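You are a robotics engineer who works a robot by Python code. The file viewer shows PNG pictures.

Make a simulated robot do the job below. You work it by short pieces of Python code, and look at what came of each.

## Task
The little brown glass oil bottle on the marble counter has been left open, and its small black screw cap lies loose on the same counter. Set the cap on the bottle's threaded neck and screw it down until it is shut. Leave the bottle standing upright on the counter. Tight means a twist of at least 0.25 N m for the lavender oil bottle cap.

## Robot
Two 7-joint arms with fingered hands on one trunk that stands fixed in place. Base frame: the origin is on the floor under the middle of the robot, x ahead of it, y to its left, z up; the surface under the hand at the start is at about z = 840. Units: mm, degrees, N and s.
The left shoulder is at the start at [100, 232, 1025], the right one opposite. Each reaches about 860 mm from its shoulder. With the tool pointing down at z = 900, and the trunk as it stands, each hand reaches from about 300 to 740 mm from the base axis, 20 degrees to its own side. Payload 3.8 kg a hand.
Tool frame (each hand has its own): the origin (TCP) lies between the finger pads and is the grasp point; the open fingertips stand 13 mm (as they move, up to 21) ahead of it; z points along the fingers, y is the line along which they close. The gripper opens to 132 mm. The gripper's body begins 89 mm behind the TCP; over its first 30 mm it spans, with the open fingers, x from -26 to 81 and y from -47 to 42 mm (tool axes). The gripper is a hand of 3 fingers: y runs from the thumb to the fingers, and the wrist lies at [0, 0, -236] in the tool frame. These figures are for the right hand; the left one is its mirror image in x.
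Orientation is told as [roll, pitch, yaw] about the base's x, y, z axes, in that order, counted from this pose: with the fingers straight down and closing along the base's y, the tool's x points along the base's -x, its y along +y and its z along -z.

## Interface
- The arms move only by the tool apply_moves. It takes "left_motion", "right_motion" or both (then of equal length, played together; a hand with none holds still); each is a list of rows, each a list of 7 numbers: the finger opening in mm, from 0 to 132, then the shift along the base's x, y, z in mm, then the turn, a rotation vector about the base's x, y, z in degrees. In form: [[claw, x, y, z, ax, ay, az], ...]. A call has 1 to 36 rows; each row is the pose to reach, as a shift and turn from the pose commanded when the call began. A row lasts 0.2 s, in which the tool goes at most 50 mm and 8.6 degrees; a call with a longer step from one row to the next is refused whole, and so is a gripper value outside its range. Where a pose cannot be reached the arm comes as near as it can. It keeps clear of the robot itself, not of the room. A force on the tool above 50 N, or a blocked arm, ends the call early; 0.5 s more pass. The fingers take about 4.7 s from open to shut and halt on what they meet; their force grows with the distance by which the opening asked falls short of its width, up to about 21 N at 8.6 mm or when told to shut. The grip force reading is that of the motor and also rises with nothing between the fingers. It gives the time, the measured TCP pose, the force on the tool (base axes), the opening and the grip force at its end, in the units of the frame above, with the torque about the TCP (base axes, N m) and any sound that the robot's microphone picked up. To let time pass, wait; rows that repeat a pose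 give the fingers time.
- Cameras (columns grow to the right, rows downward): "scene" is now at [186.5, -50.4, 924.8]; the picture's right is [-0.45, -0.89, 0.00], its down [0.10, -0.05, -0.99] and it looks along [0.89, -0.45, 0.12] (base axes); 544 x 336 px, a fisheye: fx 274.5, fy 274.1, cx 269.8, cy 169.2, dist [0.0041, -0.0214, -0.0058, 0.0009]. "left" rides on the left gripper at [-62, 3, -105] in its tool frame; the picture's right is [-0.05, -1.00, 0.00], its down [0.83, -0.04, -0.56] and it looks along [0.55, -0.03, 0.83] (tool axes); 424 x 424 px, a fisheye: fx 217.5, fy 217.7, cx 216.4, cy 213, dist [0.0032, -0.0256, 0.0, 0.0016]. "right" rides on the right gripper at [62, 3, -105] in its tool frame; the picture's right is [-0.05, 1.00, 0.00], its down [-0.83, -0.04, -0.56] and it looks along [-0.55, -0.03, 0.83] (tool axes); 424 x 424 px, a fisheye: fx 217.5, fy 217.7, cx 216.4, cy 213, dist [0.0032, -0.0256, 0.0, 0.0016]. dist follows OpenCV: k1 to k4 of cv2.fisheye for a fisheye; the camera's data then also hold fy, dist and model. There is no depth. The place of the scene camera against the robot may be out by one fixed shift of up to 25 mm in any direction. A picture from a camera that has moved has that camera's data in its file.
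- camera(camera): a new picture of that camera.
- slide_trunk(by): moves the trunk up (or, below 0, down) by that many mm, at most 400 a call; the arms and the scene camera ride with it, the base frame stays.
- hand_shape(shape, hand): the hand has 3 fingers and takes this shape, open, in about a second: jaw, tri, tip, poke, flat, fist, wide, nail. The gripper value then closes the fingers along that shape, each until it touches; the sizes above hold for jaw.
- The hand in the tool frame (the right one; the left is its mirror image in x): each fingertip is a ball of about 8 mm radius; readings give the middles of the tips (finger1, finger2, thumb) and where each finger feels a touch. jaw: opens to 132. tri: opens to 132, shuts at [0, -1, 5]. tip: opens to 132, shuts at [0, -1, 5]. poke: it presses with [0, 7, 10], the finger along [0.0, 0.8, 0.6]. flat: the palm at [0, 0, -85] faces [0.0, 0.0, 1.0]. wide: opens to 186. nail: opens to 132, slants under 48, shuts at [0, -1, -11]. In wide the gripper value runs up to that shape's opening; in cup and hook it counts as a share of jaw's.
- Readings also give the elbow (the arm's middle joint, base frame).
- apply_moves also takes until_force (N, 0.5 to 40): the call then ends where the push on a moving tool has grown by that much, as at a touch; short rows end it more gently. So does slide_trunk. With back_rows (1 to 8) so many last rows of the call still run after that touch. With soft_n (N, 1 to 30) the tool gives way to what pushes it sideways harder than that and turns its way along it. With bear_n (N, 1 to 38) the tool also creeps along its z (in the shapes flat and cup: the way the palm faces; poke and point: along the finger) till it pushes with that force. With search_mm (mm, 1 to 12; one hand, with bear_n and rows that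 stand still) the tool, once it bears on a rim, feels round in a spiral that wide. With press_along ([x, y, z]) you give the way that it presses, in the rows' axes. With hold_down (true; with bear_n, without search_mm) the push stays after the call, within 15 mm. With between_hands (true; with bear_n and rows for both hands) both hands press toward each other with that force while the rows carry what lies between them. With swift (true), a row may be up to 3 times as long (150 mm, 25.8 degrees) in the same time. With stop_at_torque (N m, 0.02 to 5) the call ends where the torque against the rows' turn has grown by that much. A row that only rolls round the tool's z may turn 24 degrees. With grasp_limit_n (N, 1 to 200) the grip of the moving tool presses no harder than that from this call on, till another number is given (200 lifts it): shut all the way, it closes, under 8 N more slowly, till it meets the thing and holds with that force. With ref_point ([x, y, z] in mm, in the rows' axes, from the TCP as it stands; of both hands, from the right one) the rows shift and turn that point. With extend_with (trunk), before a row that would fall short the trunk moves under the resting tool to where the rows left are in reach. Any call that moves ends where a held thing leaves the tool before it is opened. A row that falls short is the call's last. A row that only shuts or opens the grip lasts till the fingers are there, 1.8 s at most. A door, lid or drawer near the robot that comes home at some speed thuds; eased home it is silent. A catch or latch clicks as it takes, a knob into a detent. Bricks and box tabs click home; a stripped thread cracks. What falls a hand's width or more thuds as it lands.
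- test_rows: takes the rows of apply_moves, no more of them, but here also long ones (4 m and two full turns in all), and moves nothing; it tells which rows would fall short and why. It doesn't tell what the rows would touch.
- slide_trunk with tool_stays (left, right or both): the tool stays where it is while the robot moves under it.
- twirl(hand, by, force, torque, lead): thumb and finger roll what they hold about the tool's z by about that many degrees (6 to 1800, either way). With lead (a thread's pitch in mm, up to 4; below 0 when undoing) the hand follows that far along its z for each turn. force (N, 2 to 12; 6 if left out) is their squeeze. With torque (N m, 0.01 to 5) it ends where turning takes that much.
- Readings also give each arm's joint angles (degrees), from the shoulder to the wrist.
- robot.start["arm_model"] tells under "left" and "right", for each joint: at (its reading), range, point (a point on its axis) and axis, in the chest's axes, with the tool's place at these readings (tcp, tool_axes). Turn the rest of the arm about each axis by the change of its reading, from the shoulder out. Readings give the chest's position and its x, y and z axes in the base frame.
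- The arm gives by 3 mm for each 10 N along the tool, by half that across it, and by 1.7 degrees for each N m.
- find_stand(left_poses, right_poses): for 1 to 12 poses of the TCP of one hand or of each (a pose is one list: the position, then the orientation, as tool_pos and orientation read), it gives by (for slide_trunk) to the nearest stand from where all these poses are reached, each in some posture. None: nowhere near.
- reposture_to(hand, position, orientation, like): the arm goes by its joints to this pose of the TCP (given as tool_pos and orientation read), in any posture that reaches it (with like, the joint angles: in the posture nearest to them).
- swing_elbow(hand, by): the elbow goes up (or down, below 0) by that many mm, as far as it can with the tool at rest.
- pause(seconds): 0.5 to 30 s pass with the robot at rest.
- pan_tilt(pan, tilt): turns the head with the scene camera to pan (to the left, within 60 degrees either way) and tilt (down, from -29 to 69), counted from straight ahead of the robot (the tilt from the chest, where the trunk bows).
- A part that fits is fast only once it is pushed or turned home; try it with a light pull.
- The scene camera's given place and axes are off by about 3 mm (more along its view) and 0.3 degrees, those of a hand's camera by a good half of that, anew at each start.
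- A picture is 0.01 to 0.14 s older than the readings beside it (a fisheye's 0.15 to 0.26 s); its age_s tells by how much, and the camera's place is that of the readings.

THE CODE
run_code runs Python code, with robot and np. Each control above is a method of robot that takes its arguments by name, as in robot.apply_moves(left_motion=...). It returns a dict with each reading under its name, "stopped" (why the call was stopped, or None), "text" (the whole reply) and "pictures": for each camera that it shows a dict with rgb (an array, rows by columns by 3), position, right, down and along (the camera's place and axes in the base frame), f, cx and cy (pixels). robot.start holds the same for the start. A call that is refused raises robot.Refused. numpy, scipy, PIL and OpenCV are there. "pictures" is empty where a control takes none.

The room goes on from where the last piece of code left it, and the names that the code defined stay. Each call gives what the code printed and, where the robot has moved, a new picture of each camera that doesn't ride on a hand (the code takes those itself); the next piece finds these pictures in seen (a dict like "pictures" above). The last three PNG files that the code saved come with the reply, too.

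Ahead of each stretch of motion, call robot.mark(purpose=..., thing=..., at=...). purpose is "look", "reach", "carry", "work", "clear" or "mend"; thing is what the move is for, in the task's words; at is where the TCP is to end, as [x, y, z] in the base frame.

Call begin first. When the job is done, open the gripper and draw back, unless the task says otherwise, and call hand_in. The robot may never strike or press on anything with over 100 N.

Request:
begin()

```text
The code runs in /workdir/runs/start0.
clock: 0.0
left_tool_pos: [430.4, 88.1, 1053.4]
left_orientation: [0.0, -0.1, -0.1]
left_wrist_force: [-0.1, -0.7, -0.4]
left_torque: [0.03, 0.0, 0.01]
left_width: 131.6
left_grasp_force: 0.2
left_shape: jaw
left_fingertips: [[-12.6, 74.2, 5.4], [12.4, 73.5, 5.3], [-0.2, -75.5, 3.7]]
left_joint angles: [137.4, 56.4, -56.2, 99.2, -62.4, 115.2, -6.5]
left_elbow: [374.3, 348.2, 1152.2]
right_tool_pos: [346.8, -268.9, 1166.4]
right_orientation: [0.0, -0.1, 0.0]
right_wrist_force: [-0.5, 0.5, 0.2]
right_torque: [0.01, 0.0, 0.01]
right_width: 131.9
right_grasp_force: 0.2
right_shape: jaw
right_fingertips: [[11.8, 74.7, 5.3], [-11.6, 74.3, 4.9], [-0.8, -74.9, 3.9]]
right_joint angles: [35.3, 145.2, 33.6, 89.3, -31.6, 112.1, 127.7]
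right_elbow: [130.0, -420.2, 1268.3]
trunk travel left (down, up): [-313.0, 169.0]
chest position: [52.9, -0.0, 1012.5]
chest axes: [[0.8505, 0.0, -0.526], [0.0, 1.0, 0.0], [0.526, 0.0, 0.8505]]
head pan, tilt: [-26.9, -6.7]
at 0 s; pictures: scene
```

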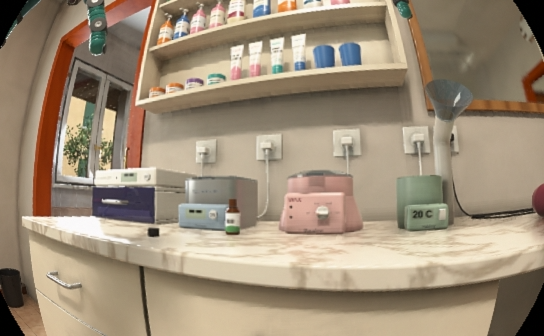

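```python
from PIL import Image
import cv2, json
print({k:v for k,v in robot.start.items() if k not in('pictures',)})
pics={}
for c in ['scene','left','right']:
    r=robot.camera(camera=c)
    p=r['pictures'][c]; pics[c]=p
    print(c,{k:v for k,v in p.items() if k!='rgb'})
    im=Image.fromarray(p['rgb']); im=im.resize((im.width*3,im.height*3),Image.LANCZOS); im.save(c+'0.png')
```

```text
{'stopped': None, 'text': 'clock: 0.0\nleft_tool_pos: [430.4, 88.1, 1053.4]\nleft_orientation: [0.0, -0.1, -0.1]\nleft_wrist_force: [-0.1, -0.7, -0.4]\nleft_torque: [0.03, 0.0, 0.01]\nleft_width: 131.6\nleft_grasp_force: 0.2\nleft_shape: jaw\nleft_fingertips: [[-12.6, 74.2, 5.4], [12.4, 73.5, 5.3], [-0.2, -75.5, 3.7]]\nleft_joint angles: [137.4, 56.4, -56.2, 99.2, -62.4, 115.2, -6.5]\nleft_elbow: [374.3, 348.2, 1152.2]\nright_tool_pos: [346.8, -268.9, 1166.4]\nright_orientation: [0.0, -0.1, 0.0]\nright_wrist_force: [-0.5, 0.5, 0.2]\nright_torque: [0.01, 0.0, 0.01]\nright_width: 131.9\nright_grasp_force: 0.2\nright_shape: jaw\nright_fingertips: [[11.8, 74.7, 5.3], [-11.6, 74.3, 4.9], [-0.8, -74.9, 3.9]]\nright_joint angles: [35.3, 145.2, 33.6, 89.3, -31.6, 112.1, 127.7]\nright_elbow: [130.0, -420.2, 1268.3]\ntrunk travel left (down, up): [-313.0, 169.0]\nchest position: [52.9, -0.0, 1012.5]\nchest axes: [[0.8505, 0.0, -0.526], [0.0, 1.0, 0.0], [0.526, 0.0, 0.8505]]\nhead pan, tilt: [-26.9, -6.7]', 'clock': 0.0, 'left_tool_pos': [430.4, 88.1, 1053.4], 'left_orientation': [0.0, -0.1, -0.1], 'left_wrist_force': [-0.1, -0.7, -0.4], 'left_torque': [0.03, 0.0, 0.01], 'left_width': 131.6, 'left_grasp_force': 0.2, 'left_shape': 'jaw', 'left_fingertips': [[-12.6, 74.2, 5.4], [12.4, 73.5, 5.3], [-0.2, -75.5, 3.7]], 'left_joint angles': [137.4, 56.4, -56.2, 99.2, -62.4, 115.2, -6.5], 'left_elbow':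 [374.3, 348.2, 1152.2], 'right_tool_pos': [346.8, -268.9, 1166.4], 'right_orientation': [0.0, -0.1, 0.0], 'right_wrist_force': [-0.5, 0.5, 0.2], 'right_torque': [0.01, 0.0, 0.01], 'right_width': 131.9, 'right_grasp_force': 0.2, 'right_shape': 'jaw', 'right_fingertips': [[11.8, 74.7, 5.3], [-11.6, 74.3, 4.9], [-0.8, -74.9, 3.9]], 'right_joint angles': [35.3, 145.2, 33.6, 89.3, -31.6, 112.1, 127.7], 'right_elbow': [130.0, -420.2, 1268.3], 'trunk travel left (down, up)': [-313.0, 169.0], 'chest position': [52.9, -0.0, 1012.5], 'chest axes': [[0.8505, 0.0, -0.526], [0.0, 1.0, 0.0], [0.526, 0.0, 0.8505]], 'head pan, tilt': [-26.9, -6.7], 'arm_model': {'left': {'at': [137.39, 56.38, -56.19, 99.16, -62.39, 115.16, -6.46], 'range': [[-66.0, 170.0], [-23.0, 147.0], [-147.0, 147.0], [2.0, 144.0], [-164.0, 164.0], [-115.0, 115.0], [-172.0, 172.0]], 'point': [[20.0, 173.9, 0.0], [33.8, 232.4, 33.8], [84.6, 274.5, 104.6], [201.4, 347.9, 285.7], [203.4, 271.0, 349.1], [175.7, 89.0, 433.2], [204.6, 89.0, 386.4]], 'axis': [[0.0, -0.9553, -0.2955], [-0.736, -0.2001, 0.6467], [-0.5247, -0.4351, -0.7317], [0.8496, -0.3223, -0.4176], [0.1369, 0.8993, -0.4154], [0.8451, 0.1127, 0.5225], [-0.5259, 0.0002, 0.8505]], 'slides': [False, False, False, False, False, False, False], 'tcp': [300.0, 88.9, 232.2], 'tool_axes': [[-0.8505, -0.0002, -0.5259], [-0.0001, 1.0, -0.0003], [0.5259, -0.0002, -0.8505]]}, 'right': {'at': [35.32, 145.19, 33.58, 89.34, -31.58, 112.15, 127.67], 'range': [[-66.0, 170.0], [-23.0, 147.0], [-147.0, 147.0], [2.0, 144.0], [-164.0, 164.0], [-115.0, 115.0], [-172.0, 172.0]], 'point': [[20.0, -173.9, 0.0], [31.8, -241.8, 3.6], [-2.6, -300.3, 72.5], [-70.3, -419.7, 254.1], [-40.6, -383.9, 342.3], [45.1, -269.4, 485.4], [74.2, -269.4, 438.7]], 'axis': [[0.0, -0.9553, 0.2955], [-0.816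, -0.1708, -0.5523], [-0.356, -0.6043, 0.7128], [-0.8308, 0.5539, 0.0547], [0.4237, 0.5657, 0.7074], [-0.5188, 0.7917, -0.3224], [0.528, 0.0001, -0.8493]], 'slides': [False, False, False, False, False, False, False], 'tcp': [169.9, -269.4, 284.7], 'tool_axes': [[-0.8493, 0.0003, -0.528], [0.0002, 1.0, 0.0002], [0.528, 0.0001, -0.8493]]}}}
scene {'position': array([186.5, -50.4, 924.8]), 'right': array([-0.4529, -0.8916,  0.    ]), 'down': array([ 0.1037, -0.0527, -0.9932]), 'along': array([ 0.8855, -0.4498,  0.1163]), 'f': 274.5, 'cx': 269.8, 'cy': 169.2, 'fy': 274.1, 'dist': array([ 0.0041, -0.0214, -0.0058,  0.0009]), 'model': 'fisheye', 'age_s': 0.164}
left {'position': array([ 492.1,   93.1, 1159.6]), 'right': array([ 0.0515, -0.9986,  0.    ]), 'down': array([-0.8303, -0.0428,  0.5557]), 'along': array([-0.5551, -0.0286, -0.8313]), 'f': 217.5, 'cx': 216.4, 'cy': 213.0, 'fy': 217.7, 'dist': array([ 0.0032, -0.0256,  0.    ,  0.0016]), 'model': 'fisheye', 'age_s': 0.16}
right {'position': array([ 284.8, -265.7, 1271.2]), 'right': array([ 5.110e-02,  9.987e-01, -2.000e-04]), 'down': array([ 0.8308, -0.0425,  0.555 ]), 'along': array([ 0.5543, -0.0285, -0.8318]), 'f': 217.5, 'cx': 216.4, 'cy': 213.0, 'fy': 217.7, 'dist': array([ 0.0032, -0.0256,  0.    ,  0.0016]), 'model': 'fisheye', 'age_s': 0.203}
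at 0 s; pictures: scene0.png, left0.png, right0.png
```

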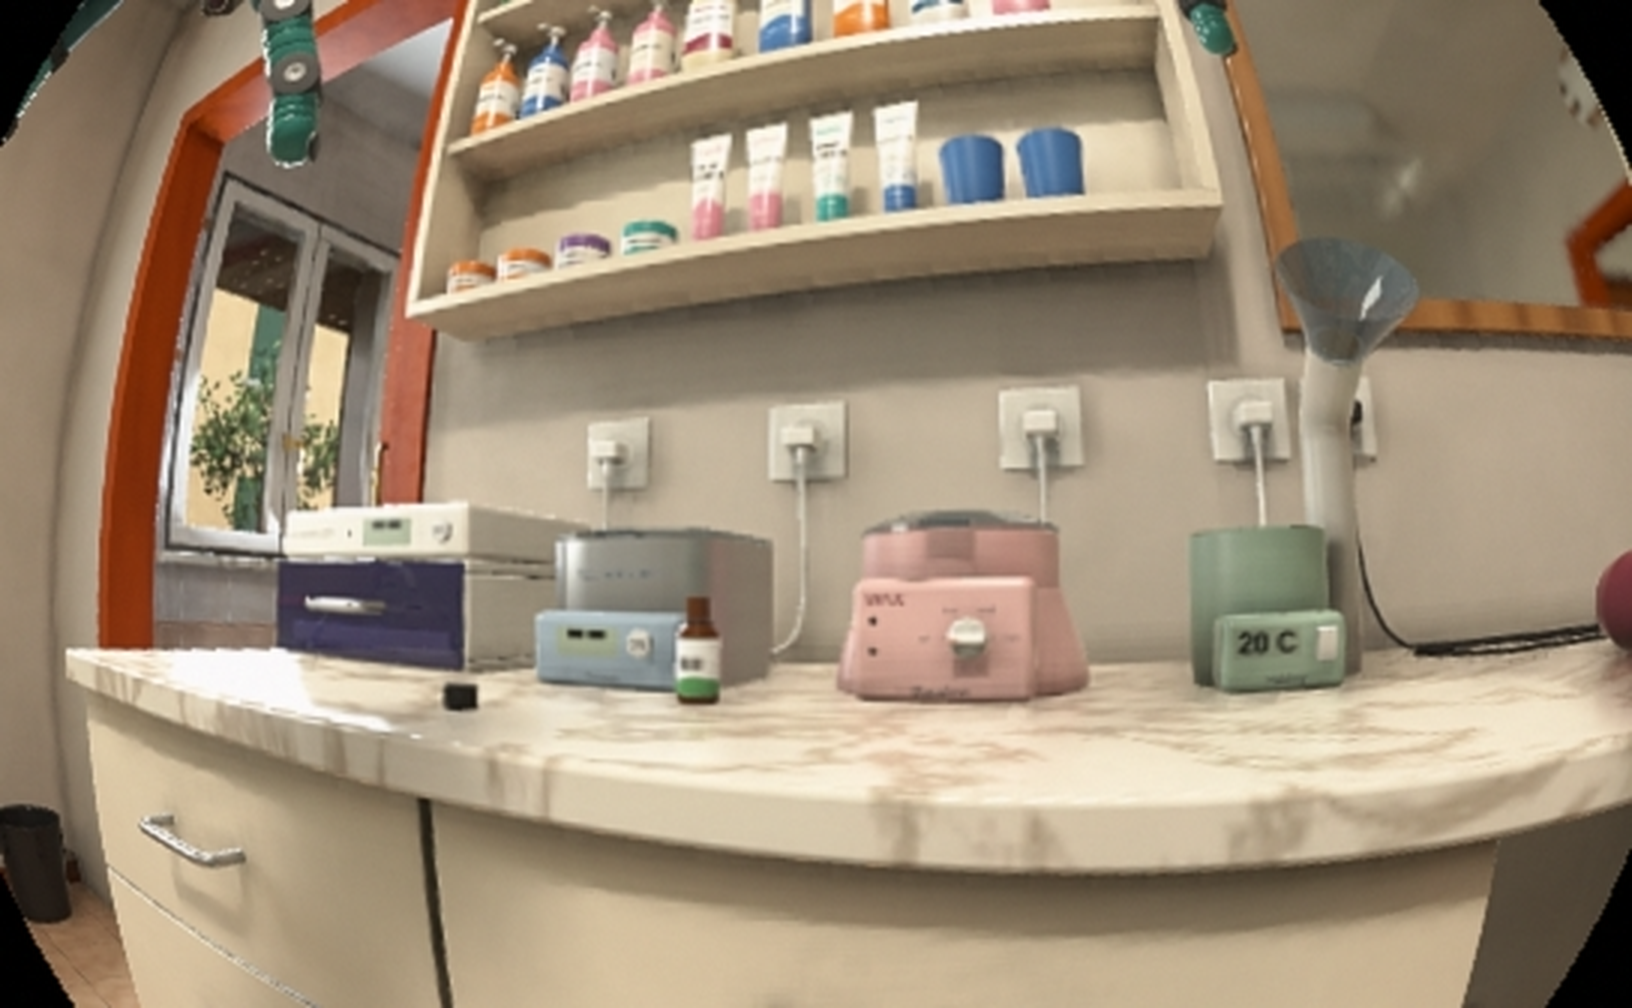

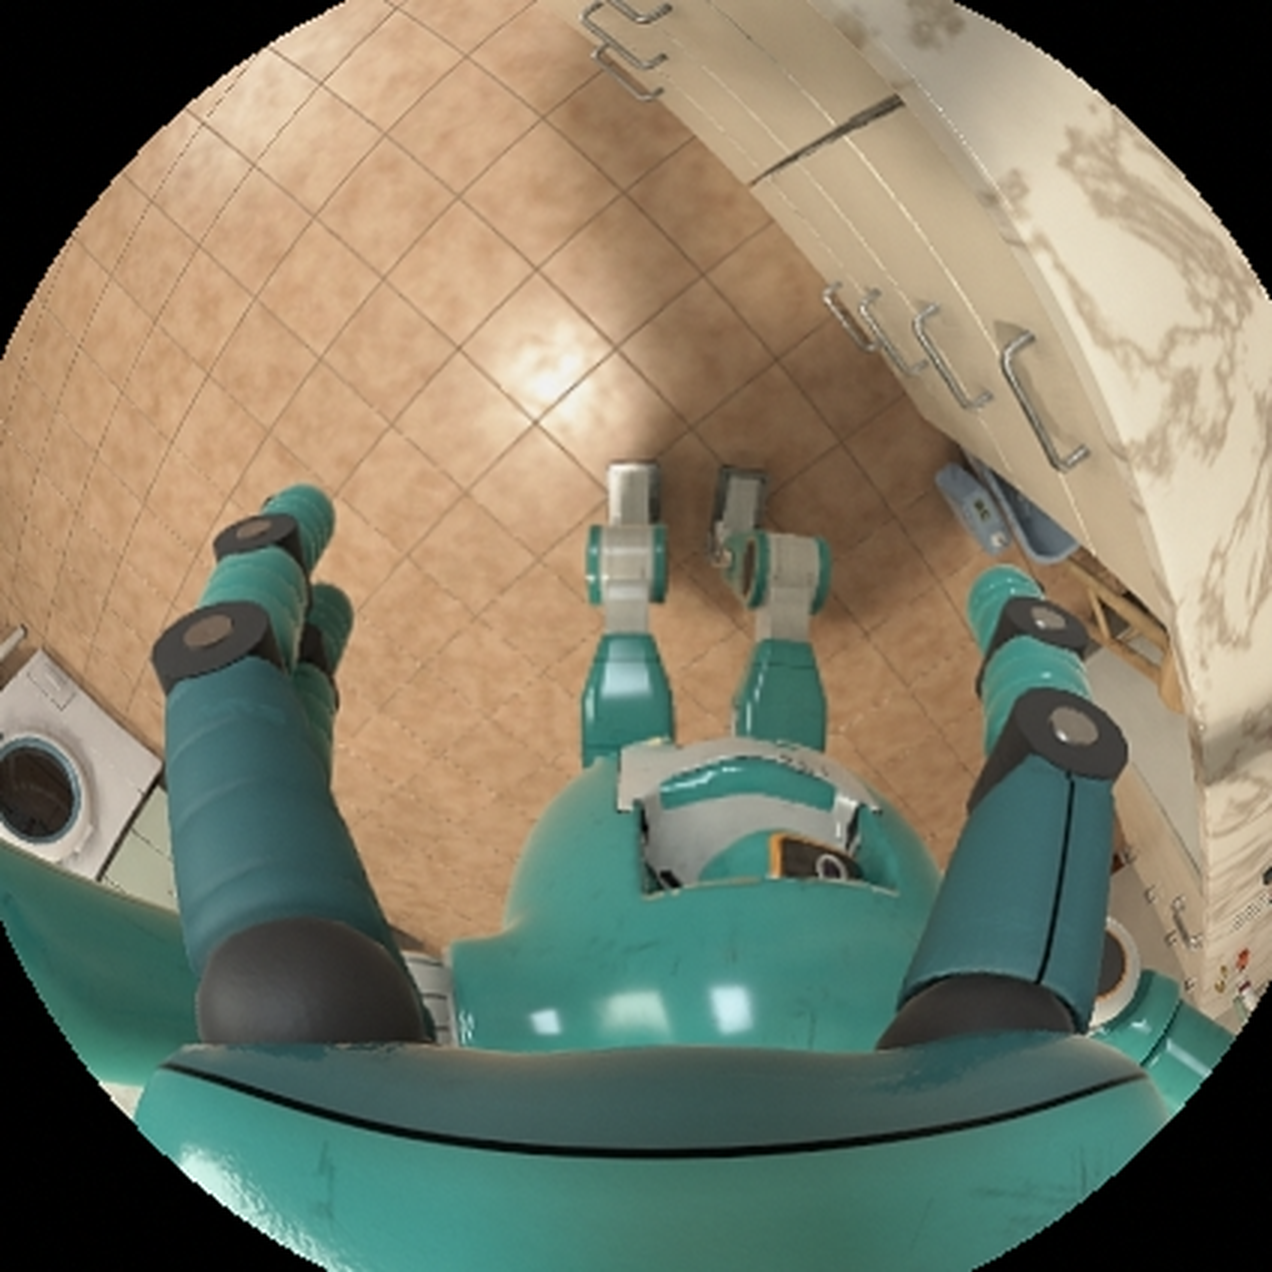

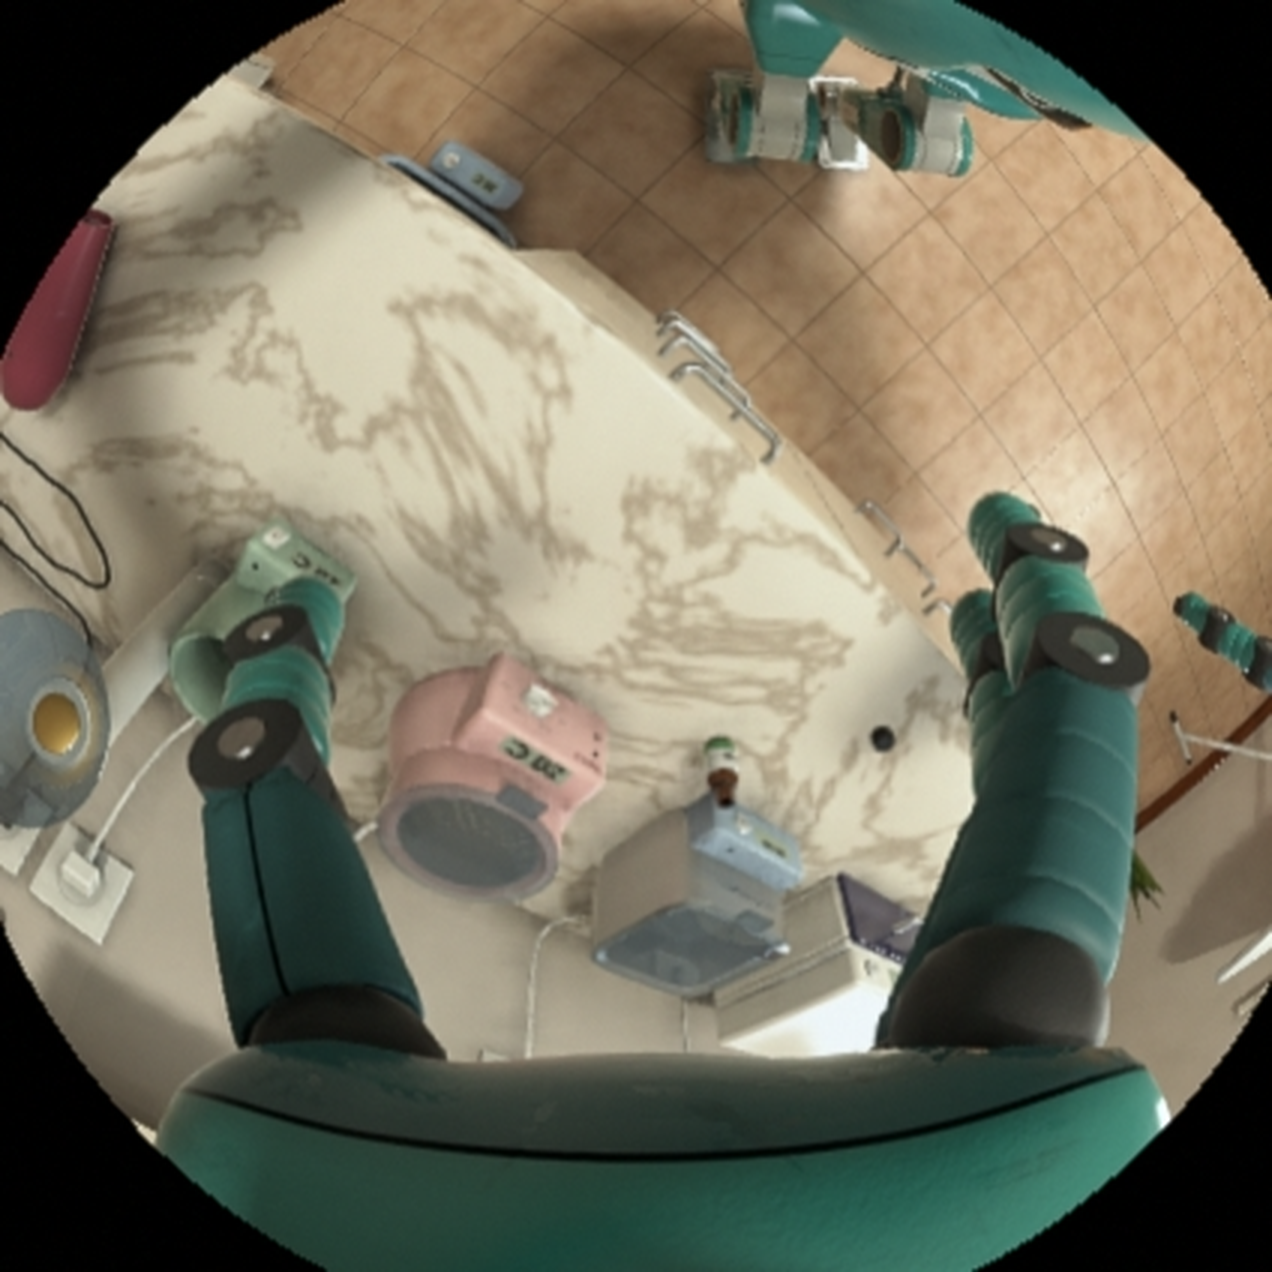

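```python
from scipy.spatial.transform import Rotation as Rot
def ray(p,u,v):
    K=np.array([[p['f'],0,p['cx']],[0,p['fy'],p['cy']],[0,0,1.]])
    x=(u-p['cx'])/p['f']; y=(v-p['cy'])/p['fy']
    td=np.hypot(x,y); k=p['dist']; t=td
    for i in range(20):
        f=t*(1+k[0]*t**2+k[1]*t**4+k[2]*t**6+k[3]*t**8)-td
        df=1+3*k[0]*t**2+5*k[1]*t**4+7*k[2]*t**6+9*k[3]*t**8
        t-=f/df
    s=np.sin(t)/td if td>1e-9 else 1
    d=x*s*p['right']+y*s*p['down']+np.cos(t)*p['along']
    return d/np.linalg.norm(d)
def proj(p,P):
    P=np.asarray(P,float); d=P-p['position']
    x=d@p['right']; y=d@p['down']; z=d@p['along']
    r=np.hypot(x,y); t=np.arctan2(r,z); k=p['dist']
    td=t*(1+k[0]*t**2+k[1]*t**4+k[2]*t**6+k[3]*t**8)
    r=np.maximum(r,1e-9)
    return np.stack([p['cx']+p['f']*td*x/r,p['cy']+p['fy']*td*y/r],-1)
def hit(p,u,v,z):
    d=ray(p,u,v); return p['position']+d*(z-p['position'][2])/d[2]
def tri(obs):
    A=np.zeros((3,3));b=np.zeros(3)
    for p,u,v in obs:
        d=ray(p,u,v);M=np.eye(3)-np.outer(d,d);A+=M;b+=M@p['position']
    X=np.linalg.solve(A,b)
    return X,[np.linalg.norm(np.cross(X-p['position'],ray(p,u,v))) for p,u,v in obs]
def crop(p,u0,v0,u1,v1,s,name,grid=10):
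    im=cv2.resize(p['rgb'][v0:v1,u0:u1],None,fx=s,fy=s,interpolation=cv2.INTER_CUBIC).copy()
    if grid:
        for u in range((u0//grid+1)*grid,u1,grid):
            x=int((u-u0+.5)*s); cv2.line(im,(x,0),(x,8),(255,0,0),1); cv2.putText(im,str(u),(x-12,20),0,.4,(255,0,0),1)
        for v in range((v0//grid+1)*grid,v1,grid):
            y=int((v-v0+.5)*s); cv2.line(im,(0,y),(8,y),(255,0,0),1); cv2.putText(im,str(v),(10,y+4),0,.4,(255,0,0),1)
    if name: Image.fromarray(im).save(name)
    return im
def topdown(p,z,x0,x1,y0,y1,s,name,g=50):
    xs=np.arange(x1,x0,-1/s); ys=np.arange(y1,y0,-1/s)
    Y,X=np.meshgrid(ys,xs)
    uv=proj(p,np.stack([X,Y,np.full_like(X,z)],-1)).astype(np.float32)
    im=cv2.remap(p['rgb'],uv[...,0],uv[...,1],cv2.INTER_CUBIC)
    for x in range((int(x0)//g+1)*g,int(x1),g):
        r=int((x1-x)*s); cv2.line(im,(0,r),(10,r),(255,0,0),1); cv2.putText(im,str(x),(12,r+4),0,.45,(255,0,0),1)
        for y in range((int(y0)//g+1)*g,int(y1),g):
            cv2.circle(im,(int((y1-y)*s),r),1,(255,0,0),-1)
    for y in range((int(y0)//g+1)*g,int(y1),g):
        c=int((y1-y)*s); cv2.line(im,(c,0),(c,10),(255,0,0),1); cv2.putText(im,str(y),(c-16,24),0,.45,(255,0,0),1)
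    Image.fromarray(im).save(name)
crop(pics['scene'],135,185,265,250,10,'a.png')
crop(pics['right'],220,230,310,290,14,'b.png')
topdown(pics['right'],840,100,900,-700,250,1.2,'c.png')
print(tri([(pics['scene'],153,231.5),(pics['right'],293.5,246)]))
print(tri([(pics['scene'],232.3,199),(pics['right'],241.3,266)]))
```

```text
(array([671.81530382, -76.69291499, 866.56846625]), [np.float64(4.885797722476844), np.float64(4.885797722476782)])
(array([ 670.07240108, -222.58095762,  926.44211646]), [np.float64(4.757426517578369), np.float64(4.757426517578304)])
at 0 s; pictures: a.png, b.png, c.png
```

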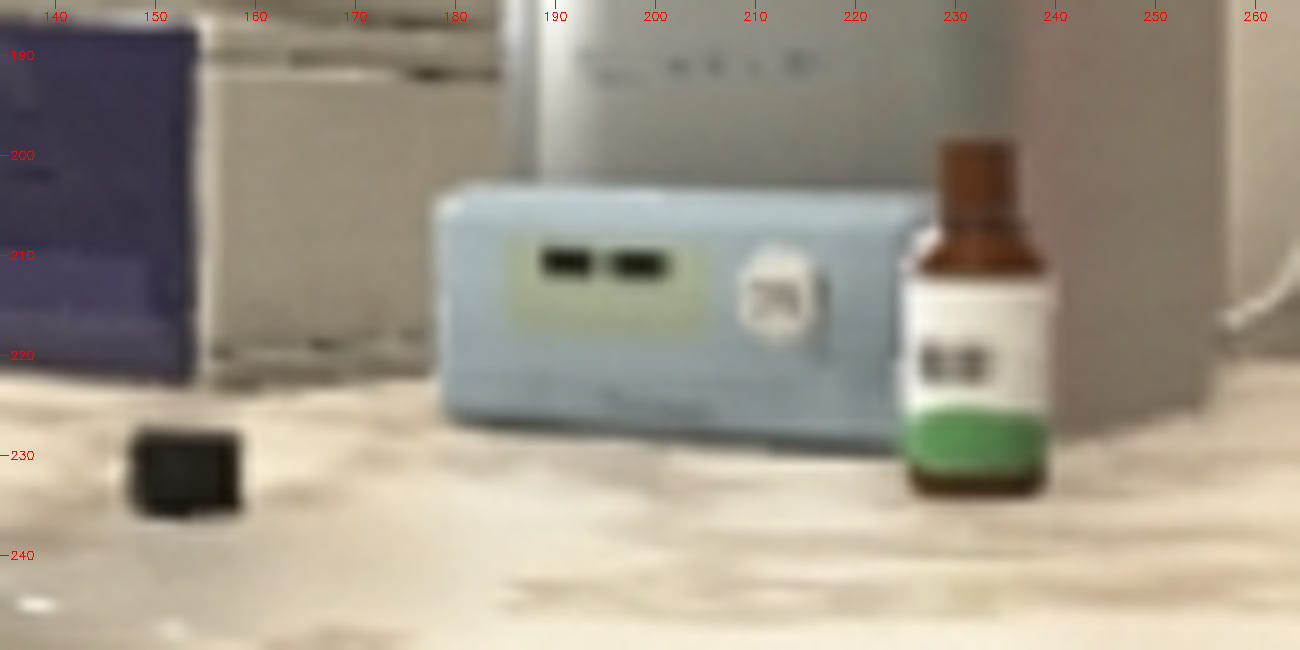

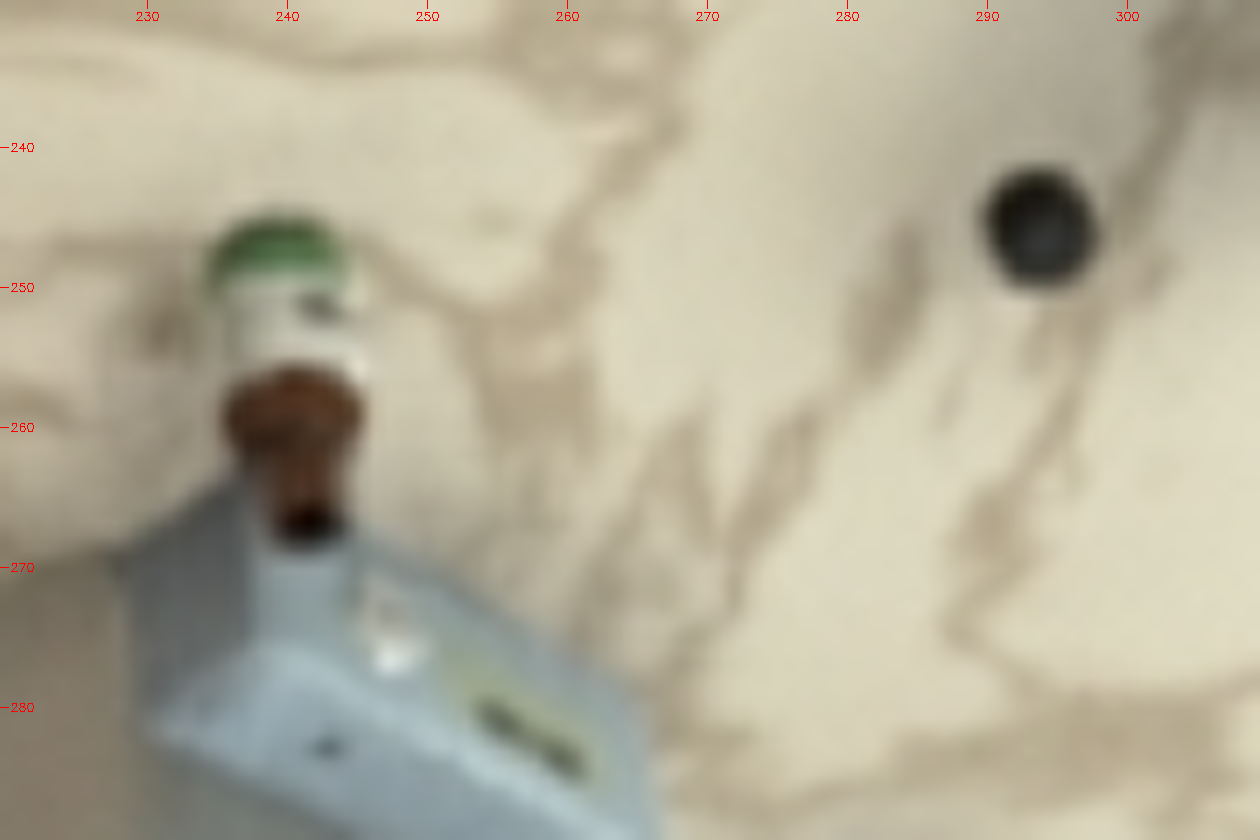

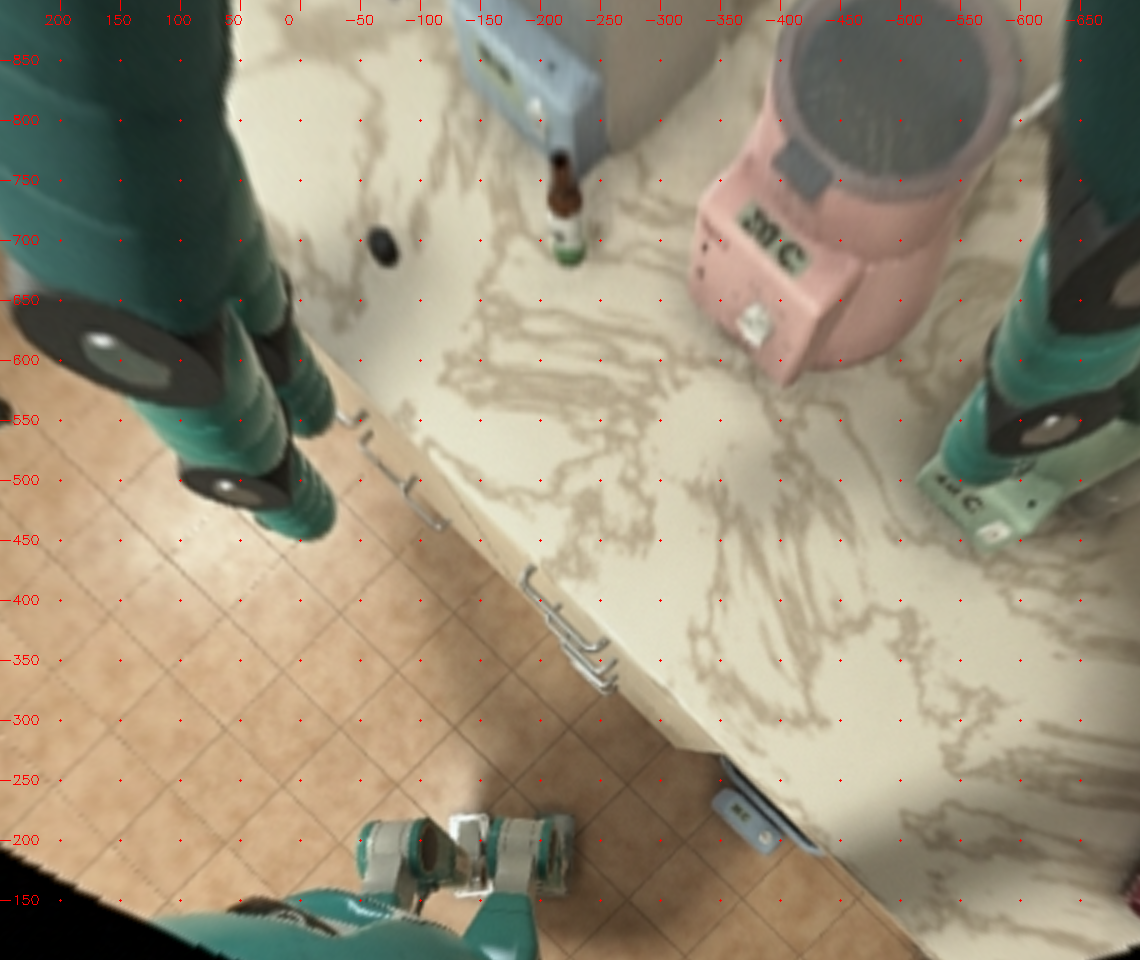

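```python
R0=np.diag([-1.,1,-1])
def Rof(o): return Rot.from_euler('xyz',o,degrees=True).as_matrix()@R0
def oof(R): return Rot.from_matrix(R@R0.T).as_euler('xyz',degrees=True)
def rv(Ra,Rb): return Rot.from_matrix(Rb@Ra.T).as_rotvec(degrees=True)
st=robot.start
print(hit(pics['right'],293.7,245.8,847),hit(pics['right'],241.3,266.5,908),hit(pics['right'],239.3,249,840))
pr=np.array(st['right_tool_pos']); pl=np.array(st['left_tool_pos'])
for tgt in ([686,-72,853],[686,-72,930],[693,-224,905],[693,-224,950]):
    for yaw in (0,90,170):
        r=robot.test_rows(right_motion=[[60,*(np.array(tgt)-pr),0,0,yaw]])
        print(tgt,yaw,r['text'])
print(r.keys())
for yaw in (-35,-45,-55):
    Rl=Rof([0,-75,yaw])
    r=robot.test_rows(left_motion=[[60,*(np.array([693,-224,866])-pl),*rv(R0,Rl)]])
    print(yaw,r['text'])
print(robot.find_stand(left_poses=[[693,-224,866,0,-75,-45]],right_poses=[[686,-72,853,0,0,90],[693,-224,950,0,0,180],[693,-224,905,0,0,0]]))
```

```text
[686.9817166  -72.66530125 847.        ] [ 688.72674229 -224.7608866   908.        ] [ 692.68659109 -224.32811577  840.        ]
[686, -72, 853] 0 right hand would fall short: row 1 (row 1: joint 2 at its end (1 is at the shoulder); short by 309.0 mm and 0.0 degrees; another posture of the arm reaches the last pose; with extend_with the robot looks for a place from which the rows are in reach)
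right fingertips at the last pose, as now bent (base frame): [[675.0, 2.0, 848.0], [699.0, 2.0, 848.0], [687.0, -147.0, 849.0]]
[686, -72, 853] 90 right hand would fall short: row 1 (row 1: joint 2 at its end (1 is at the shoulder); short by 308.0 mm and 55.0 degrees; another posture of the arm reaches the last pose; with extend_with the robot looks for a place from which the rows are in reach)
right fingertips at the last pose, as now bent (base frame): [[613.0, -84.0, 848.0], [613.0, -60.0, 848.0], [762.0, -72.0, 849.0]]
[686, -72, 853] 170 right hand would fall short: row 1 (row 1: joint 2 at its end (1 is at the shoulder); short by 308.0 mm and 104.0 degrees; another posture of the arm reaches the last pose; with extend_with the robot looks for a place from which the rows are in reach)
right fingertips at the last pose, as now bent (base frame): [[685.0, -147.0, 848.0], [662.0, -143.0, 848.0], [700.0, 1.0, 849.0]]
[686, -72, 930] 0 right hand would fall short: row 1 (row 1: joint 2 at its end (1 is at the shoulder); short by 299.0 mm and 1.0 degrees; another posture of the arm reaches the last pose; with extend_with the robot looks for a place from which the rows are in reach)
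right fingertips at the last pose, as now bent (base frame): [[675.0, 2.0, 925.0], [699.0, 2.0, 925.0], [687.0, -147.0, 926.0]]
[686, -72, 930] 90 right hand would fall short: row 1 (row 1: joint 2 at its end (1 is at the shoulder); short by 300.0 mm and 59.0 degrees; another posture of the arm reaches the last pose; with extend_with the robot looks for a place from which the rows are in reach)
right fingertips at the last pose, as now bent (base frame): [[613.0, -84.0, 925.0], [613.0, -60.0, 925.0], [762.0, -72.0, 926.0]]
[686, -72, 930] 170 right hand would fall short: row 1 (row 1: joint 2, 6 at its end (1 is at the shoulder); short by 299.0 mm and 111.0 degrees; the last pose is in reach with the trunk moved by 50.0 mm; with extend_with the robot looks for a place from which the rows are in reach)
right fingertips at the last pose, as now bent (base frame): [[685.0, -147.0, 925.0], [662.0, -143.0, 925.0], [700.0, 1.0, 926.0]]
[693, -224, 905] 0 right hand would fall short: row 1 (row 1: joint 2 at its end (1 is at the shoulder); short by 205.0 mm and 0.0 degrees; another posture of the arm reaches the last pose; with extend_with the robot looks for a place from which the rows are in reach)
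right fingertips at the last pose, as now bent (base frame): [[682.0, -150.0, 900.0], [706.0, -150.0, 900.0], [694.0, -299.0, 901.0]]
[693, -224, 905] 90 right hand would fall short: row 1 (row 1: joint 2 at its end (1 is at the shoulder); short by 199.0 mm and 41.0 degrees; another posture of the arm reaches the last pose; with extend_with the robot looks for a place from which the rows are in reach)
right fingertips at the last pose, as now bent (base frame): [[620.0, -236.0, 900.0], [620.0, -212.0, 900.0], [769.0, -224.0, 901.0]]
[693, -224, 905] 170 right hand would fall short: row 1 (row 1: joint 2 at its end (1 is at the shoulder); short by 204.0 mm and 79.0 degrees; another posture of the arm reaches the last pose; with extend_with the robot looks for a place from which the rows are in reach)
right fingertips at the last pose, as now bent (base frame): [[692.0, -299.0, 900.0], [669.0, -295.0, 900.0], [707.0, -151.0, 901.0]]
[693, -224, 950] 0 right hand would fall short: row 1 (row 1: joint 2 at its end (1 is at the shoulder); short by 207.0 mm and 0.0 degrees; another posture of the arm reaches the last pose; with extend_with the robot looks for a place from which the rows are in reach)
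right fingertips at the last pose, as now bent (base frame): [[682.0, -150.0, 945.0], [706.0, -150.0, 945.0], [694.0, -299.0, 946.0]]
[693, -224, 950] 90 right hand would fall short: row 1 (row 1: joint 2 at its end (1 is at the shoulder); short by 209.0 mm and 46.0 degrees; another posture of the arm reaches the last pose; with extend_with the robot looks for a place from which the rows are in reach)
right fingertips at the last pose, as now bent (base frame): [[620.0, -236.0, 945.0], [620.0, -212.0, 945.0], [769.0, -224.0, 946.0]]
[693, -224, 950] 170 right hand would fall short: row 1 (row 1: joint 2 at its end (1 is at the shoulder); short by 209.0 mm and 87.0 degrees; another posture of the arm reaches the last pose; with extend_with the robot looks for a place from which the rows are in reach)
right fingertips at the last pose, as now bent (base frame): [[692.0, -299.0, 945.0], [669.0, -295.0, 945.0], [707.0, -151.0, 946.0]]
dict_keys(['stopped', 'text', 'right hand would fall short', 'right fingertips at the last pose, as now bent (base frame)', 'pictures'])
-35 left hand would fall short: row 1 (row 1: joint 5 at its end (1 is at the shoulder); short by 21.0 mm and 4.0 degrees; another posture of the arm reaches the last pose; with extend_with the robot looks for a place from which the rows are in reach)
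left fingertips at the last pose, as now bent (base frame): [[742.0, -167.0, 876.0], [737.0, -164.0, 853.0], [653.0, -287.0, 865.0]]
-45 every row is in reach
left fingertips at the last pose, as now bent (base frame): [[751.0, -176.0, 876.0], [746.0, -172.0, 853.0], [643.0, -279.0, 865.0]]
-55 every row is in reach
left fingertips at the last pose, as now bent (base frame): [[758.0, -187.0, 876.0], [755.0, -182.0, 853.0], [634.0, -269.0, 865.0]]
{'stopped': None, 'text': 'by: None', 'by': None, 'pictures': {}}
at 0 s; pictures: scene
```

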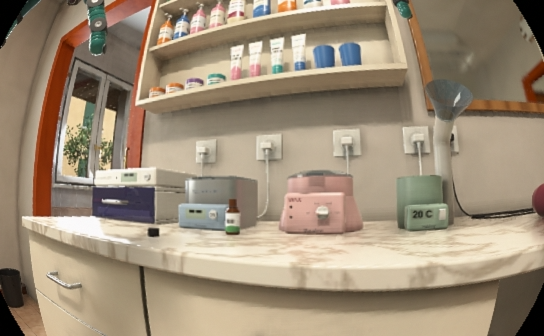

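```python
from scipy.optimize import least_squares
AM=st['arm_model']
CH=(np.array(st['chest position']),np.array(st['chest axes']).T)
def fk(h,q,ch=None):
    ch=ch or CH
    m=AM[h]; R=np.eye(3); t=np.zeros(3); pts=[]
    for i in range(7):
        a=np.array(m['axis'][i]); a=a/np.linalg.norm(a); p=np.array(m['point'][i])
        pts.append(R@p+t)
        Ri=Rot.from_rotvec(a*np.radians(q[i]-m['at'][i])).as_matrix()
        t=t+R@(p-Ri@p); R=R@Ri
    P=R@np.array(m['tcp'])+t; T=R@np.array(m['tool_axes']).T
    return ch[0]+ch[1]@P, ch[1]@T, np.array([ch[0]+ch[1]@x for x in pts])
np.set_printoptions(precision=2,suppress=True,linewidth=160)
for h in('left','right'):
    print(*fk(h,st[h+'_joint angles']),sep='\n')
def ik(h,P,R,q0,w=0.02,ch=None,freeroll=False):
    rg=np.array(AM[h]['range']); q0=np.clip(q0,rg[:,0]+.01,rg[:,1]-.01)
    def f(q):
        p,T,_=fk(h,q,ch)
        e=rv(T,R)*3 if not freeroll else (T[:,2]-R[:,2])*170
        return np.r_[p-P,e,w*(q-q0)]
    s=least_squares(f,q0,bounds=(rg[:,0],rg[:,1]))
    return s.x,np.linalg.norm(s.fun[:6])
rng=np.random.default_rng(0); rg=np.array(AM['right']['range'])
for tgt in ([686,-72,853],[691,-224,905],[691,-224,940]):
    print(tgt)
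    for k in range(14):
        q,e=ik('right',np.array(tgt),R0,rng.uniform(rg[:,0],rg[:,1]) if k else np.array(st['right_joint angles']))
        if e<15: print(q.round(0),round(e,1),fk('right',q)[2][3].round(0))
```

```text
[ 430.13   89.18 1052.16]
[[-1.  0.  0.]
 [ 0.  1.  0.]
 [-0.  0. -1.]]
[[  69.91  173.9  1001.98]
 [  99.42  232.4  1023.47]
 [ 179.85  274.53 1056.98]
 [ 374.41  347.99 1149.6 ]
 [ 409.42  271.06 1202.46]
 [ 430.03   89.03 1288.49]
 [ 430.01   89.09 1233.49]]
[ 347.47 -269.28 1165.41]
[[-1.  0.  0.]
 [ 0.  1.  0.]
 [-0.  0. -1.]]
[[  69.91 -173.9  1001.98]
 [  81.83 -241.8   998.83]
 [  88.83 -300.28 1075.54]
 [ 126.82 -419.64 1265.62]
 [ 198.46 -383.87 1325.04]
 [ 346.61 -269.41 1401.75]
 [ 346.86 -269.38 1346.72]]
[686, -72, 853]
[ 143.   21. -147.   32.  -18.   80.  110.] 0.1 [ 404. -167. 1113.]
[ 143.    4.  147.   32. -130.  -85.  -88.] 0.1 [ 389. -107. 1096.]
[134.  -2. 102.  33. -89. -97. -92.] 0.1 [ 390.  -92. 1054.]
[ 116.   13.   -1.   32. -164.  113.  110.] 0.0 [ 415. -162.  999.]
[ 119.   23.  -39.   32.   57. -106.  -60.] 0.0 [ 422. -194. 1021.]
[ 133.   29. -100.   33.  -64.   89.  121.] 0.1 [ 416. -202. 1082.]
[691, -224, 905]
[123.  11.  61.  40. 127. 115.  74.] 0.0 [ 418. -172. 1032.]
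[ 148.   39. -147.   39.  -24.   82.   99.] 0.0 [ 394. -260. 1154.]
[125.  11.  66.  40. 122. 113.  73.] 0.1 [ 417. -167. 1037.]
[ 132.   27.   76.    2.  -64. -104.  -90.] 10.6 [ 415. -250. 1095.]
[141.  11. 118.  40.  71.  95.  71.] 0.1 [ 402. -154. 1106.]
[691, -224, 940]
[ 123.   38.  -36.   33. -123.  115.  106.] 0.0 [ 418. -275. 1065.]
[ 123.   38.  -36.   33.   57. -115.  -74.] 0.1 [ 418. -275. 1065.]
[128.  14.  64.  33. 124. 115.  76.] 0.1 [ 417. -182. 1065.]
[ 129.   43.  -65.   33.   84. -107.  -71.] 0.1 [ 411. -287. 1091.]
at 0 s; pictures: none, as the robot has not moved
```

```python
S=pics['scene']; Rc=pics['right']
e1=hit(Rc,950/3,660/3,840); e2=hit(Rc,400/3,172/3,840); print(e1,e2)
tdir=(e1-e2)/np.linalg.norm(e1-e2); n=np.array([tdir[1],-tdir[0],0]); print(tdir,n,n@e1)
# scene shift from cap+bottle
def res(s):
    p=dict(S); p['position']=S['position']+s
    return np.r_[proj(p,[687,-72.6,847.3])-[153.2,231.7],proj(p,[691,-224.5,908])-[232.2,198.5],proj(p,[691,-224.5,840])-[232.2,233.3],s*0.02]
s=least_squares(res,np.zeros(3)); print(s.x,s.fun)
S2=dict(S); S2['position']=S['position']+s.x
X,e=tri([(S2,417.5,138),(Rc,27,292)]); print('plug',X,e,n@X)
def hitn(p,u,v,d):
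    r=ray(p,u,v); return p['position']+r*(d-n@p['position'])/(n@r)
W=n@X+20
for uv in [(403,85),(152,113)]:
    P=hitn(S2,*uv,W); print('shelf back',P,tdir@P)
z=P[2]
for uv in [(407,68),(136,105)]:
    P=hit(S2,*uv,z); print('shelf front',P,n@P,tdir@P)
X,e=tri([(S2,449,95),(Rc,17,240)]); print('lamp',X,e,n@X,tdir@X)
X,e=tri([(S2,320,173),(Rc,156,281)]); print('wax lid',X,e,n@X,tdir@X)
X,e=tri([(S2,212.3,213.7),(Rc,247,274)]); print('blue knob',X,e,n@X,tdir@X)
X,e=tri([(S2,194,211),(Rc,257,282.5)]); print('blue disp',X,e,n@X,tdir@X)
X,e=tri([(S2,234,177),(Rc,224,302)]); print('grey top corner',X,e,n@X,tdir@X)
B=np.array([691,-224.5,840]); print('bottle',n@B,tdir@B)
q0=np.array(st['right_joint angles'])
q1,e=ik('right',np.array([640,-100,960]),Rof([0,0,90]),np.array([135,40,-100,50,-64,89,30])); print(q1,e)
for a in np.linspace(0,1,11):
    p,T,pts=fk('right',q0+(q1-q0)*a); print(p.round(0),round(n@p),T[:,2],pts[3].round(0),pts[5].round(0))
```

```text
[607.68 -18.15 840.  ] [ 204.04 -421.95  840.  ]
[0.71 0.71 0.  ] [ 0.71 -0.71  0.  ] 442.60930615883603
[  0.01   0.72 -20.88] [-0.1  -0.71  0.07  0.36  0.06  0.43  0.    0.01 -0.42]
plug [ 625.   -761.78 1080.69] [np.float64(1.3305645359320173), np.float64(1.3305645359319724)] 980.5822380407537
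shelf back [ 652.68 -762.38 1260.82] -77.75818205273326
shelf back [1339.72  -75.08 1265.99] 894.0499648427754
shelf front [ 575.3  -681.47 1265.99] 888.6571458837305 -75.24509741990435
shelf front [1252.71   -4.32 1265.99] 889.0212122944278 882.5781643697858
lamp [ 420.34 -576.15 1109.66] [np.float64(6.000999656630736), np.float64(6.000999656630571)] 704.6026356607209 -110.30793560414585
wax lid [ 671.7  -423.85  965.32] [np.float64(1.9982322463209434), np.float64(1.998232246320801)] 774.6991743265617 175.11266348581918
blue knob [ 758.46 -203.36  875.65] [np.float64(0.8136753947069023), np.float64(0.8136753947068216)] 680.1776696541888 392.388115111666
blue disp [ 796.94 -171.54  879.31] [np.float64(1.5718654036649002), np.float64(1.5718654036649713)] 684.9040197405243 442.09543880755103
grey top corner [ 778.94 -265.16  956.29] [np.float64(6.7239437771325115), np.float64(6.723943777132454)] 738.3527036237658 363.1592291974885
bottle 647.4180037644418 329.7441104882165
[144.23  42.09 -98.82  52.29 -61.92  95.06  38.66] 0.002276221361872989
[ 347. -269. 1165.] 436 [ 0.  0. -1.] [ 127. -420. 1266.] [ 347. -269. 1402.]
[ 367. -339. 1165.] 499 [ 0.09  0.2  -0.97] [ 113. -471. 1226.] [ 345. -387. 1395.]
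[ 392. -394. 1139.] 556 [ 0.15  0.38 -0.91] [ 119. -510. 1177.] [ 358. -484. 1355.]
[ 427. -422. 1096.] 601 [ 0.15  0.53 -0.84] [ 143. -533. 1128.] [ 392. -546. 1294.]
[ 471. -418. 1046.] 629 [ 0.11  0.63 -0.77] [ 184. -539. 1086.] [ 446. -566. 1229.]
[ 517. -383. 1000.] 636 [ 0.03  0.68 -0.74] [ 235. -526. 1058.] [ 510. -542. 1174.]
[ 557. -325.  964.] 624 [-0.07  0.66 -0.74] [ 290. -495. 1047.] [ 574. -482. 1140.]
[ 587. -256.  940.] 596 [-0.15  0.59 -0.8 ] [ 339. -450. 1054.] [ 623. -395. 1128.]
[ 608. -191.  930.] 564 [-0.19  0.44 -0.88] [ 376. -393. 1078.] [ 652. -295. 1138.]
[ 624. -137.  935.] 538 [-0.14  0.24 -0.96] [ 395. -330. 1114.] [ 657. -194. 1162.]
[ 640. -100.  960.] 523 [-0.  0. -1.] [ 393. -264. 1156.] [ 640. -100. 1196.]
at 0 s; pictures: none, as the robot has not moved
```

```python
LAMP=np.array([420,-576,1110.])
def segd(P,a,b):
    t=np.clip((P-a)@(b-a)/((b-a)@(b-a)),0,1); return np.linalg.norm(P-a-t*(b-a))
def segseg(a,b,c,d):
    return min(segd(a+(b-a)*t,c,d) for t in np.linspace(0,1,8))
pL,TL,ptsL=fk('left',st['left_joint angles'])
def evalpath(q0,q1):
    a0=fk('right',q0)[0]; a1=fk('right',q1)[0]; dl=1e9; dev=0; zmin=1e9; dL=1e9; de=1e9
    for a in np.linspace(0,1,21):
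        p,T,pts=fk('right',q0+(q1-q0)*a)
        dl=min(dl,segd(LAMP,pts[3],pts[5]),segd(LAMP,pts[5],p)); de=min(de,np.linalg.norm(LAMP-pts[3]))
        dev=max(dev,segd(p,a0,a1)); zmin=min(zmin,p[2]); dL=min(dL,segseg(p,pts[5],pL,ptsL[5]))
    return dict(lamp=round(dl),elb=round(de),dev=round(dev),sink=round(min(a0[2],a1[2])-zmin),left=round(dL))
for tgt in ([450,-210,1080],[500,-180,1040],[550,-150,1000],[550,-150,1050],[600,-130,1000],[640,-100,1000],[660,-90,980]):
    for j3 in (-40,-70,-100,-130):
        q1,e=ik('right',np.array(tgt),Rof([0,0,270]),np.array([150,50,j3,70,-60,100,-140]))
        print(tgt,q1.round(0),round(e,1),fk('right',q1)[2][3].round(0),evalpath(q0,q1))
```

```text
[450, -210, 1080] [ 147.   76.  -71.   97.  -58.  115. -118.] 0.0 [ 305. -431. 1177.] {'lamp': 163, 'elb': 172, 'dev': 137, 'sink': 17, 'left': 300}
[450, -210, 1080] [ 151.   76.  -76.   97.  -57.  113. -119.] 0.0 [ 298. -432. 1185.] {'lamp': 164, 'elb': 175, 'dev': 136, 'sink': 17, 'left': 300}
[450, -210, 1080] [ 164.   77.  -96.   97.  -53.  106. -124.] 0.0 [ 273. -429. 1216.] {'lamp': 163, 'elb': 188, 'dev': 135, 'sink': 19, 'left': 300}
[450, -210, 1080] [ 170.   76. -104.   97.  -51.  103. -127.] 0.0 [ 262. -426. 1229.] {'lamp': 162, 'elb': 191, 'dev': 134, 'sink': 21, 'left': 300}
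[500, -180, 1040] [ 135.   67.  -63.   91.  -68.  115. -118.] 0.0 [ 350. -400. 1141.] {'lamp': 136, 'elb': 155, 'dev': 158, 'sink': 11, 'left': 278}
[500, -180, 1040] [ 146.   69.  -79.   91.  -63.  107. -122.] 0.0 [ 330. -404. 1174.] {'lamp': 138, 'elb': 162, 'dev': 153, 'sink': 11, 'left': 278}
[500, -180, 1040] [ 158.   70.  -98.   91.  -56.  100. -127.] 0.0 [ 307. -398. 1210.] {'lamp': 137, 'elb': 170, 'dev': 148, 'sink': 13, 'left': 278}
[500, -180, 1040] [ 170.   67. -116.   91.  -50.   93. -132.] 0.0 [ 285. -385. 1244.] {'lamp': 131, 'elb': 174, 'dev': 143, 'sink': 18, 'left': 278}
[550, -150, 1000] [ 132.   59.  -65.   82.  -76.  111. -123.] 0.0 [ 378. -366. 1121.] {'lamp': 109, 'elb': 154, 'dev': 181, 'sink': 9, 'left': 267}
[550, -150, 1000] [ 142.   61.  -82.   83.  -67.  103. -126.] 0.0 [ 360. -368. 1159.] {'lamp': 111, 'elb': 154, 'dev': 173, 'sink': 9, 'left': 267}
[550, -150, 1000] [ 153.   61.  -99.   83.  -59.   95. -130.] 0.0 [ 342. -361. 1196.] {'lamp': 109, 'elb': 157, 'dev': 164, 'sink': 11, 'left': 267}
[550, -150, 1000] [ 163.   59. -116.   82.  -50.   88. -135.] 0.0 [ 324. -345. 1230.] {'lamp': 104, 'elb': 160, 'dev': 156, 'sink': 17, 'left': 267}
[550, -150, 1050] [ 139.   57.  -67.   75.  -73.  115. -126.] 0.0 [ 372. -350. 1153.] {'lamp': 108, 'elb': 154, 'dev': 183, 'sink': 25, 'left': 267}
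[550, -150, 1050] [ 146.   59.  -81.   75.  -66.  109. -128.] 0.0 [ 357. -352. 1179.] {'lamp': 109, 'elb': 155, 'dev': 176, 'sink': 25, 'left': 267}
[550, -150, 1050] [ 156.   59.  -98.   75.  -57.  101. -132.] 0.0 [ 337. -347. 1213.] {'lamp': 107, 'elb': 158, 'dev': 169, 'sink': 28, 'left': 267}
[550, -150, 1050] [ 166.   57. -115.   75.  -48.   94. -138.] 0.0 [ 317. -333. 1243.] {'lamp': 101, 'elb': 160, 'dev': 161, 'sink': 34, 'left': 267}
[600, -130, 1000] [ 134.   50.  -67.   65.  -80.  111. -132.] 0.0 [ 395. -317. 1124.] {'lamp': 81, 'elb': 158, 'dev': 207, 'sink': 20, 'left': 277}
[600, -130, 1000] [ 142.   52.  -83.   66.  -70.  104. -134.] 0.0 [ 382. -318. 1156.] {'lamp': 79, 'elb': 155, 'dev': 197, 'sink': 21, 'left': 277}
[600, -130, 1000] [ 150.   52.  -99.   66.  -60.   97. -137.] 0.0 [ 368. -312. 1187.] {'lamp': 78, 'elb': 154, 'dev': 187, 'sink': 25, 'left': 277}
[600, -130, 1000] [ 157.   50. -115.   65.  -49.   91. -141.] 0.0 [ 354. -298. 1214.] {'lamp': 72, 'elb': 154, 'dev': 178, 'sink': 33, 'left': 277}
[640, -100, 1000] [ 137.   39.  -70.   45.  -84.  110. -141.] 0.0 [ 405. -251. 1130.] {'lamp': 48, 'elb': 163, 'dev': 238, 'sink': 38, 'left': 283}
[640, -100, 1000] [ 142.   40.  -85.   45.  -72.  105. -142.] 0.0 [ 397. -251. 1150.] {'lamp': 46, 'elb': 160, 'dev': 228, 'sink': 42, 'left': 283}
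[640, -100, 1000] [ 147.   40.  -99.   45.  -60.  100. -145.] 0.0 [ 388. -247. 1171.] {'lamp': 41, 'elb': 158, 'dev': 218, 'sink': 48, 'left': 283}
[640, -100, 1000] [ 152.   38. -114.   45.  -48.   95. -148.] 0.0 [ 379. -237. 1188.] {'lamp': 40, 'elb': 157, 'dev': 208, 'sink': 57, 'left': 283}
[660, -90, 980] [ 137.   33.  -72.   35.  -86.  108. -147.] 0.0 [ 408. -220. 1121.] {'lamp': 28, 'elb': 168, 'dev': 254, 'sink': 44, 'left': 291}
[660, -90, 980] [ 141.   34.  -86.   35.  -74.  104. -148.] 0.0 [ 403. -220. 1136.] {'lamp': 24, 'elb': 166, 'dev': 244, 'sink': 50, 'left': 291}
[660, -90, 980] [ 145.   34. -100.   35.  -61.  100. -149.] 0.0 [ 397. -216. 1151.] {'lamp': 28, 'elb': 164, 'dev': 235, 'sink': 58, 'left': 291}
[660, -90, 980] [ 148.   32. -114.   35.  -48.   96. -152.] 0.0 [ 391. -209. 1163.] {'lamp': 15, 'elb': 163, 'dev': 225, 'sink': 68, 'left': 291}
at 0 s; pictures: none, as the robot has not moved
```

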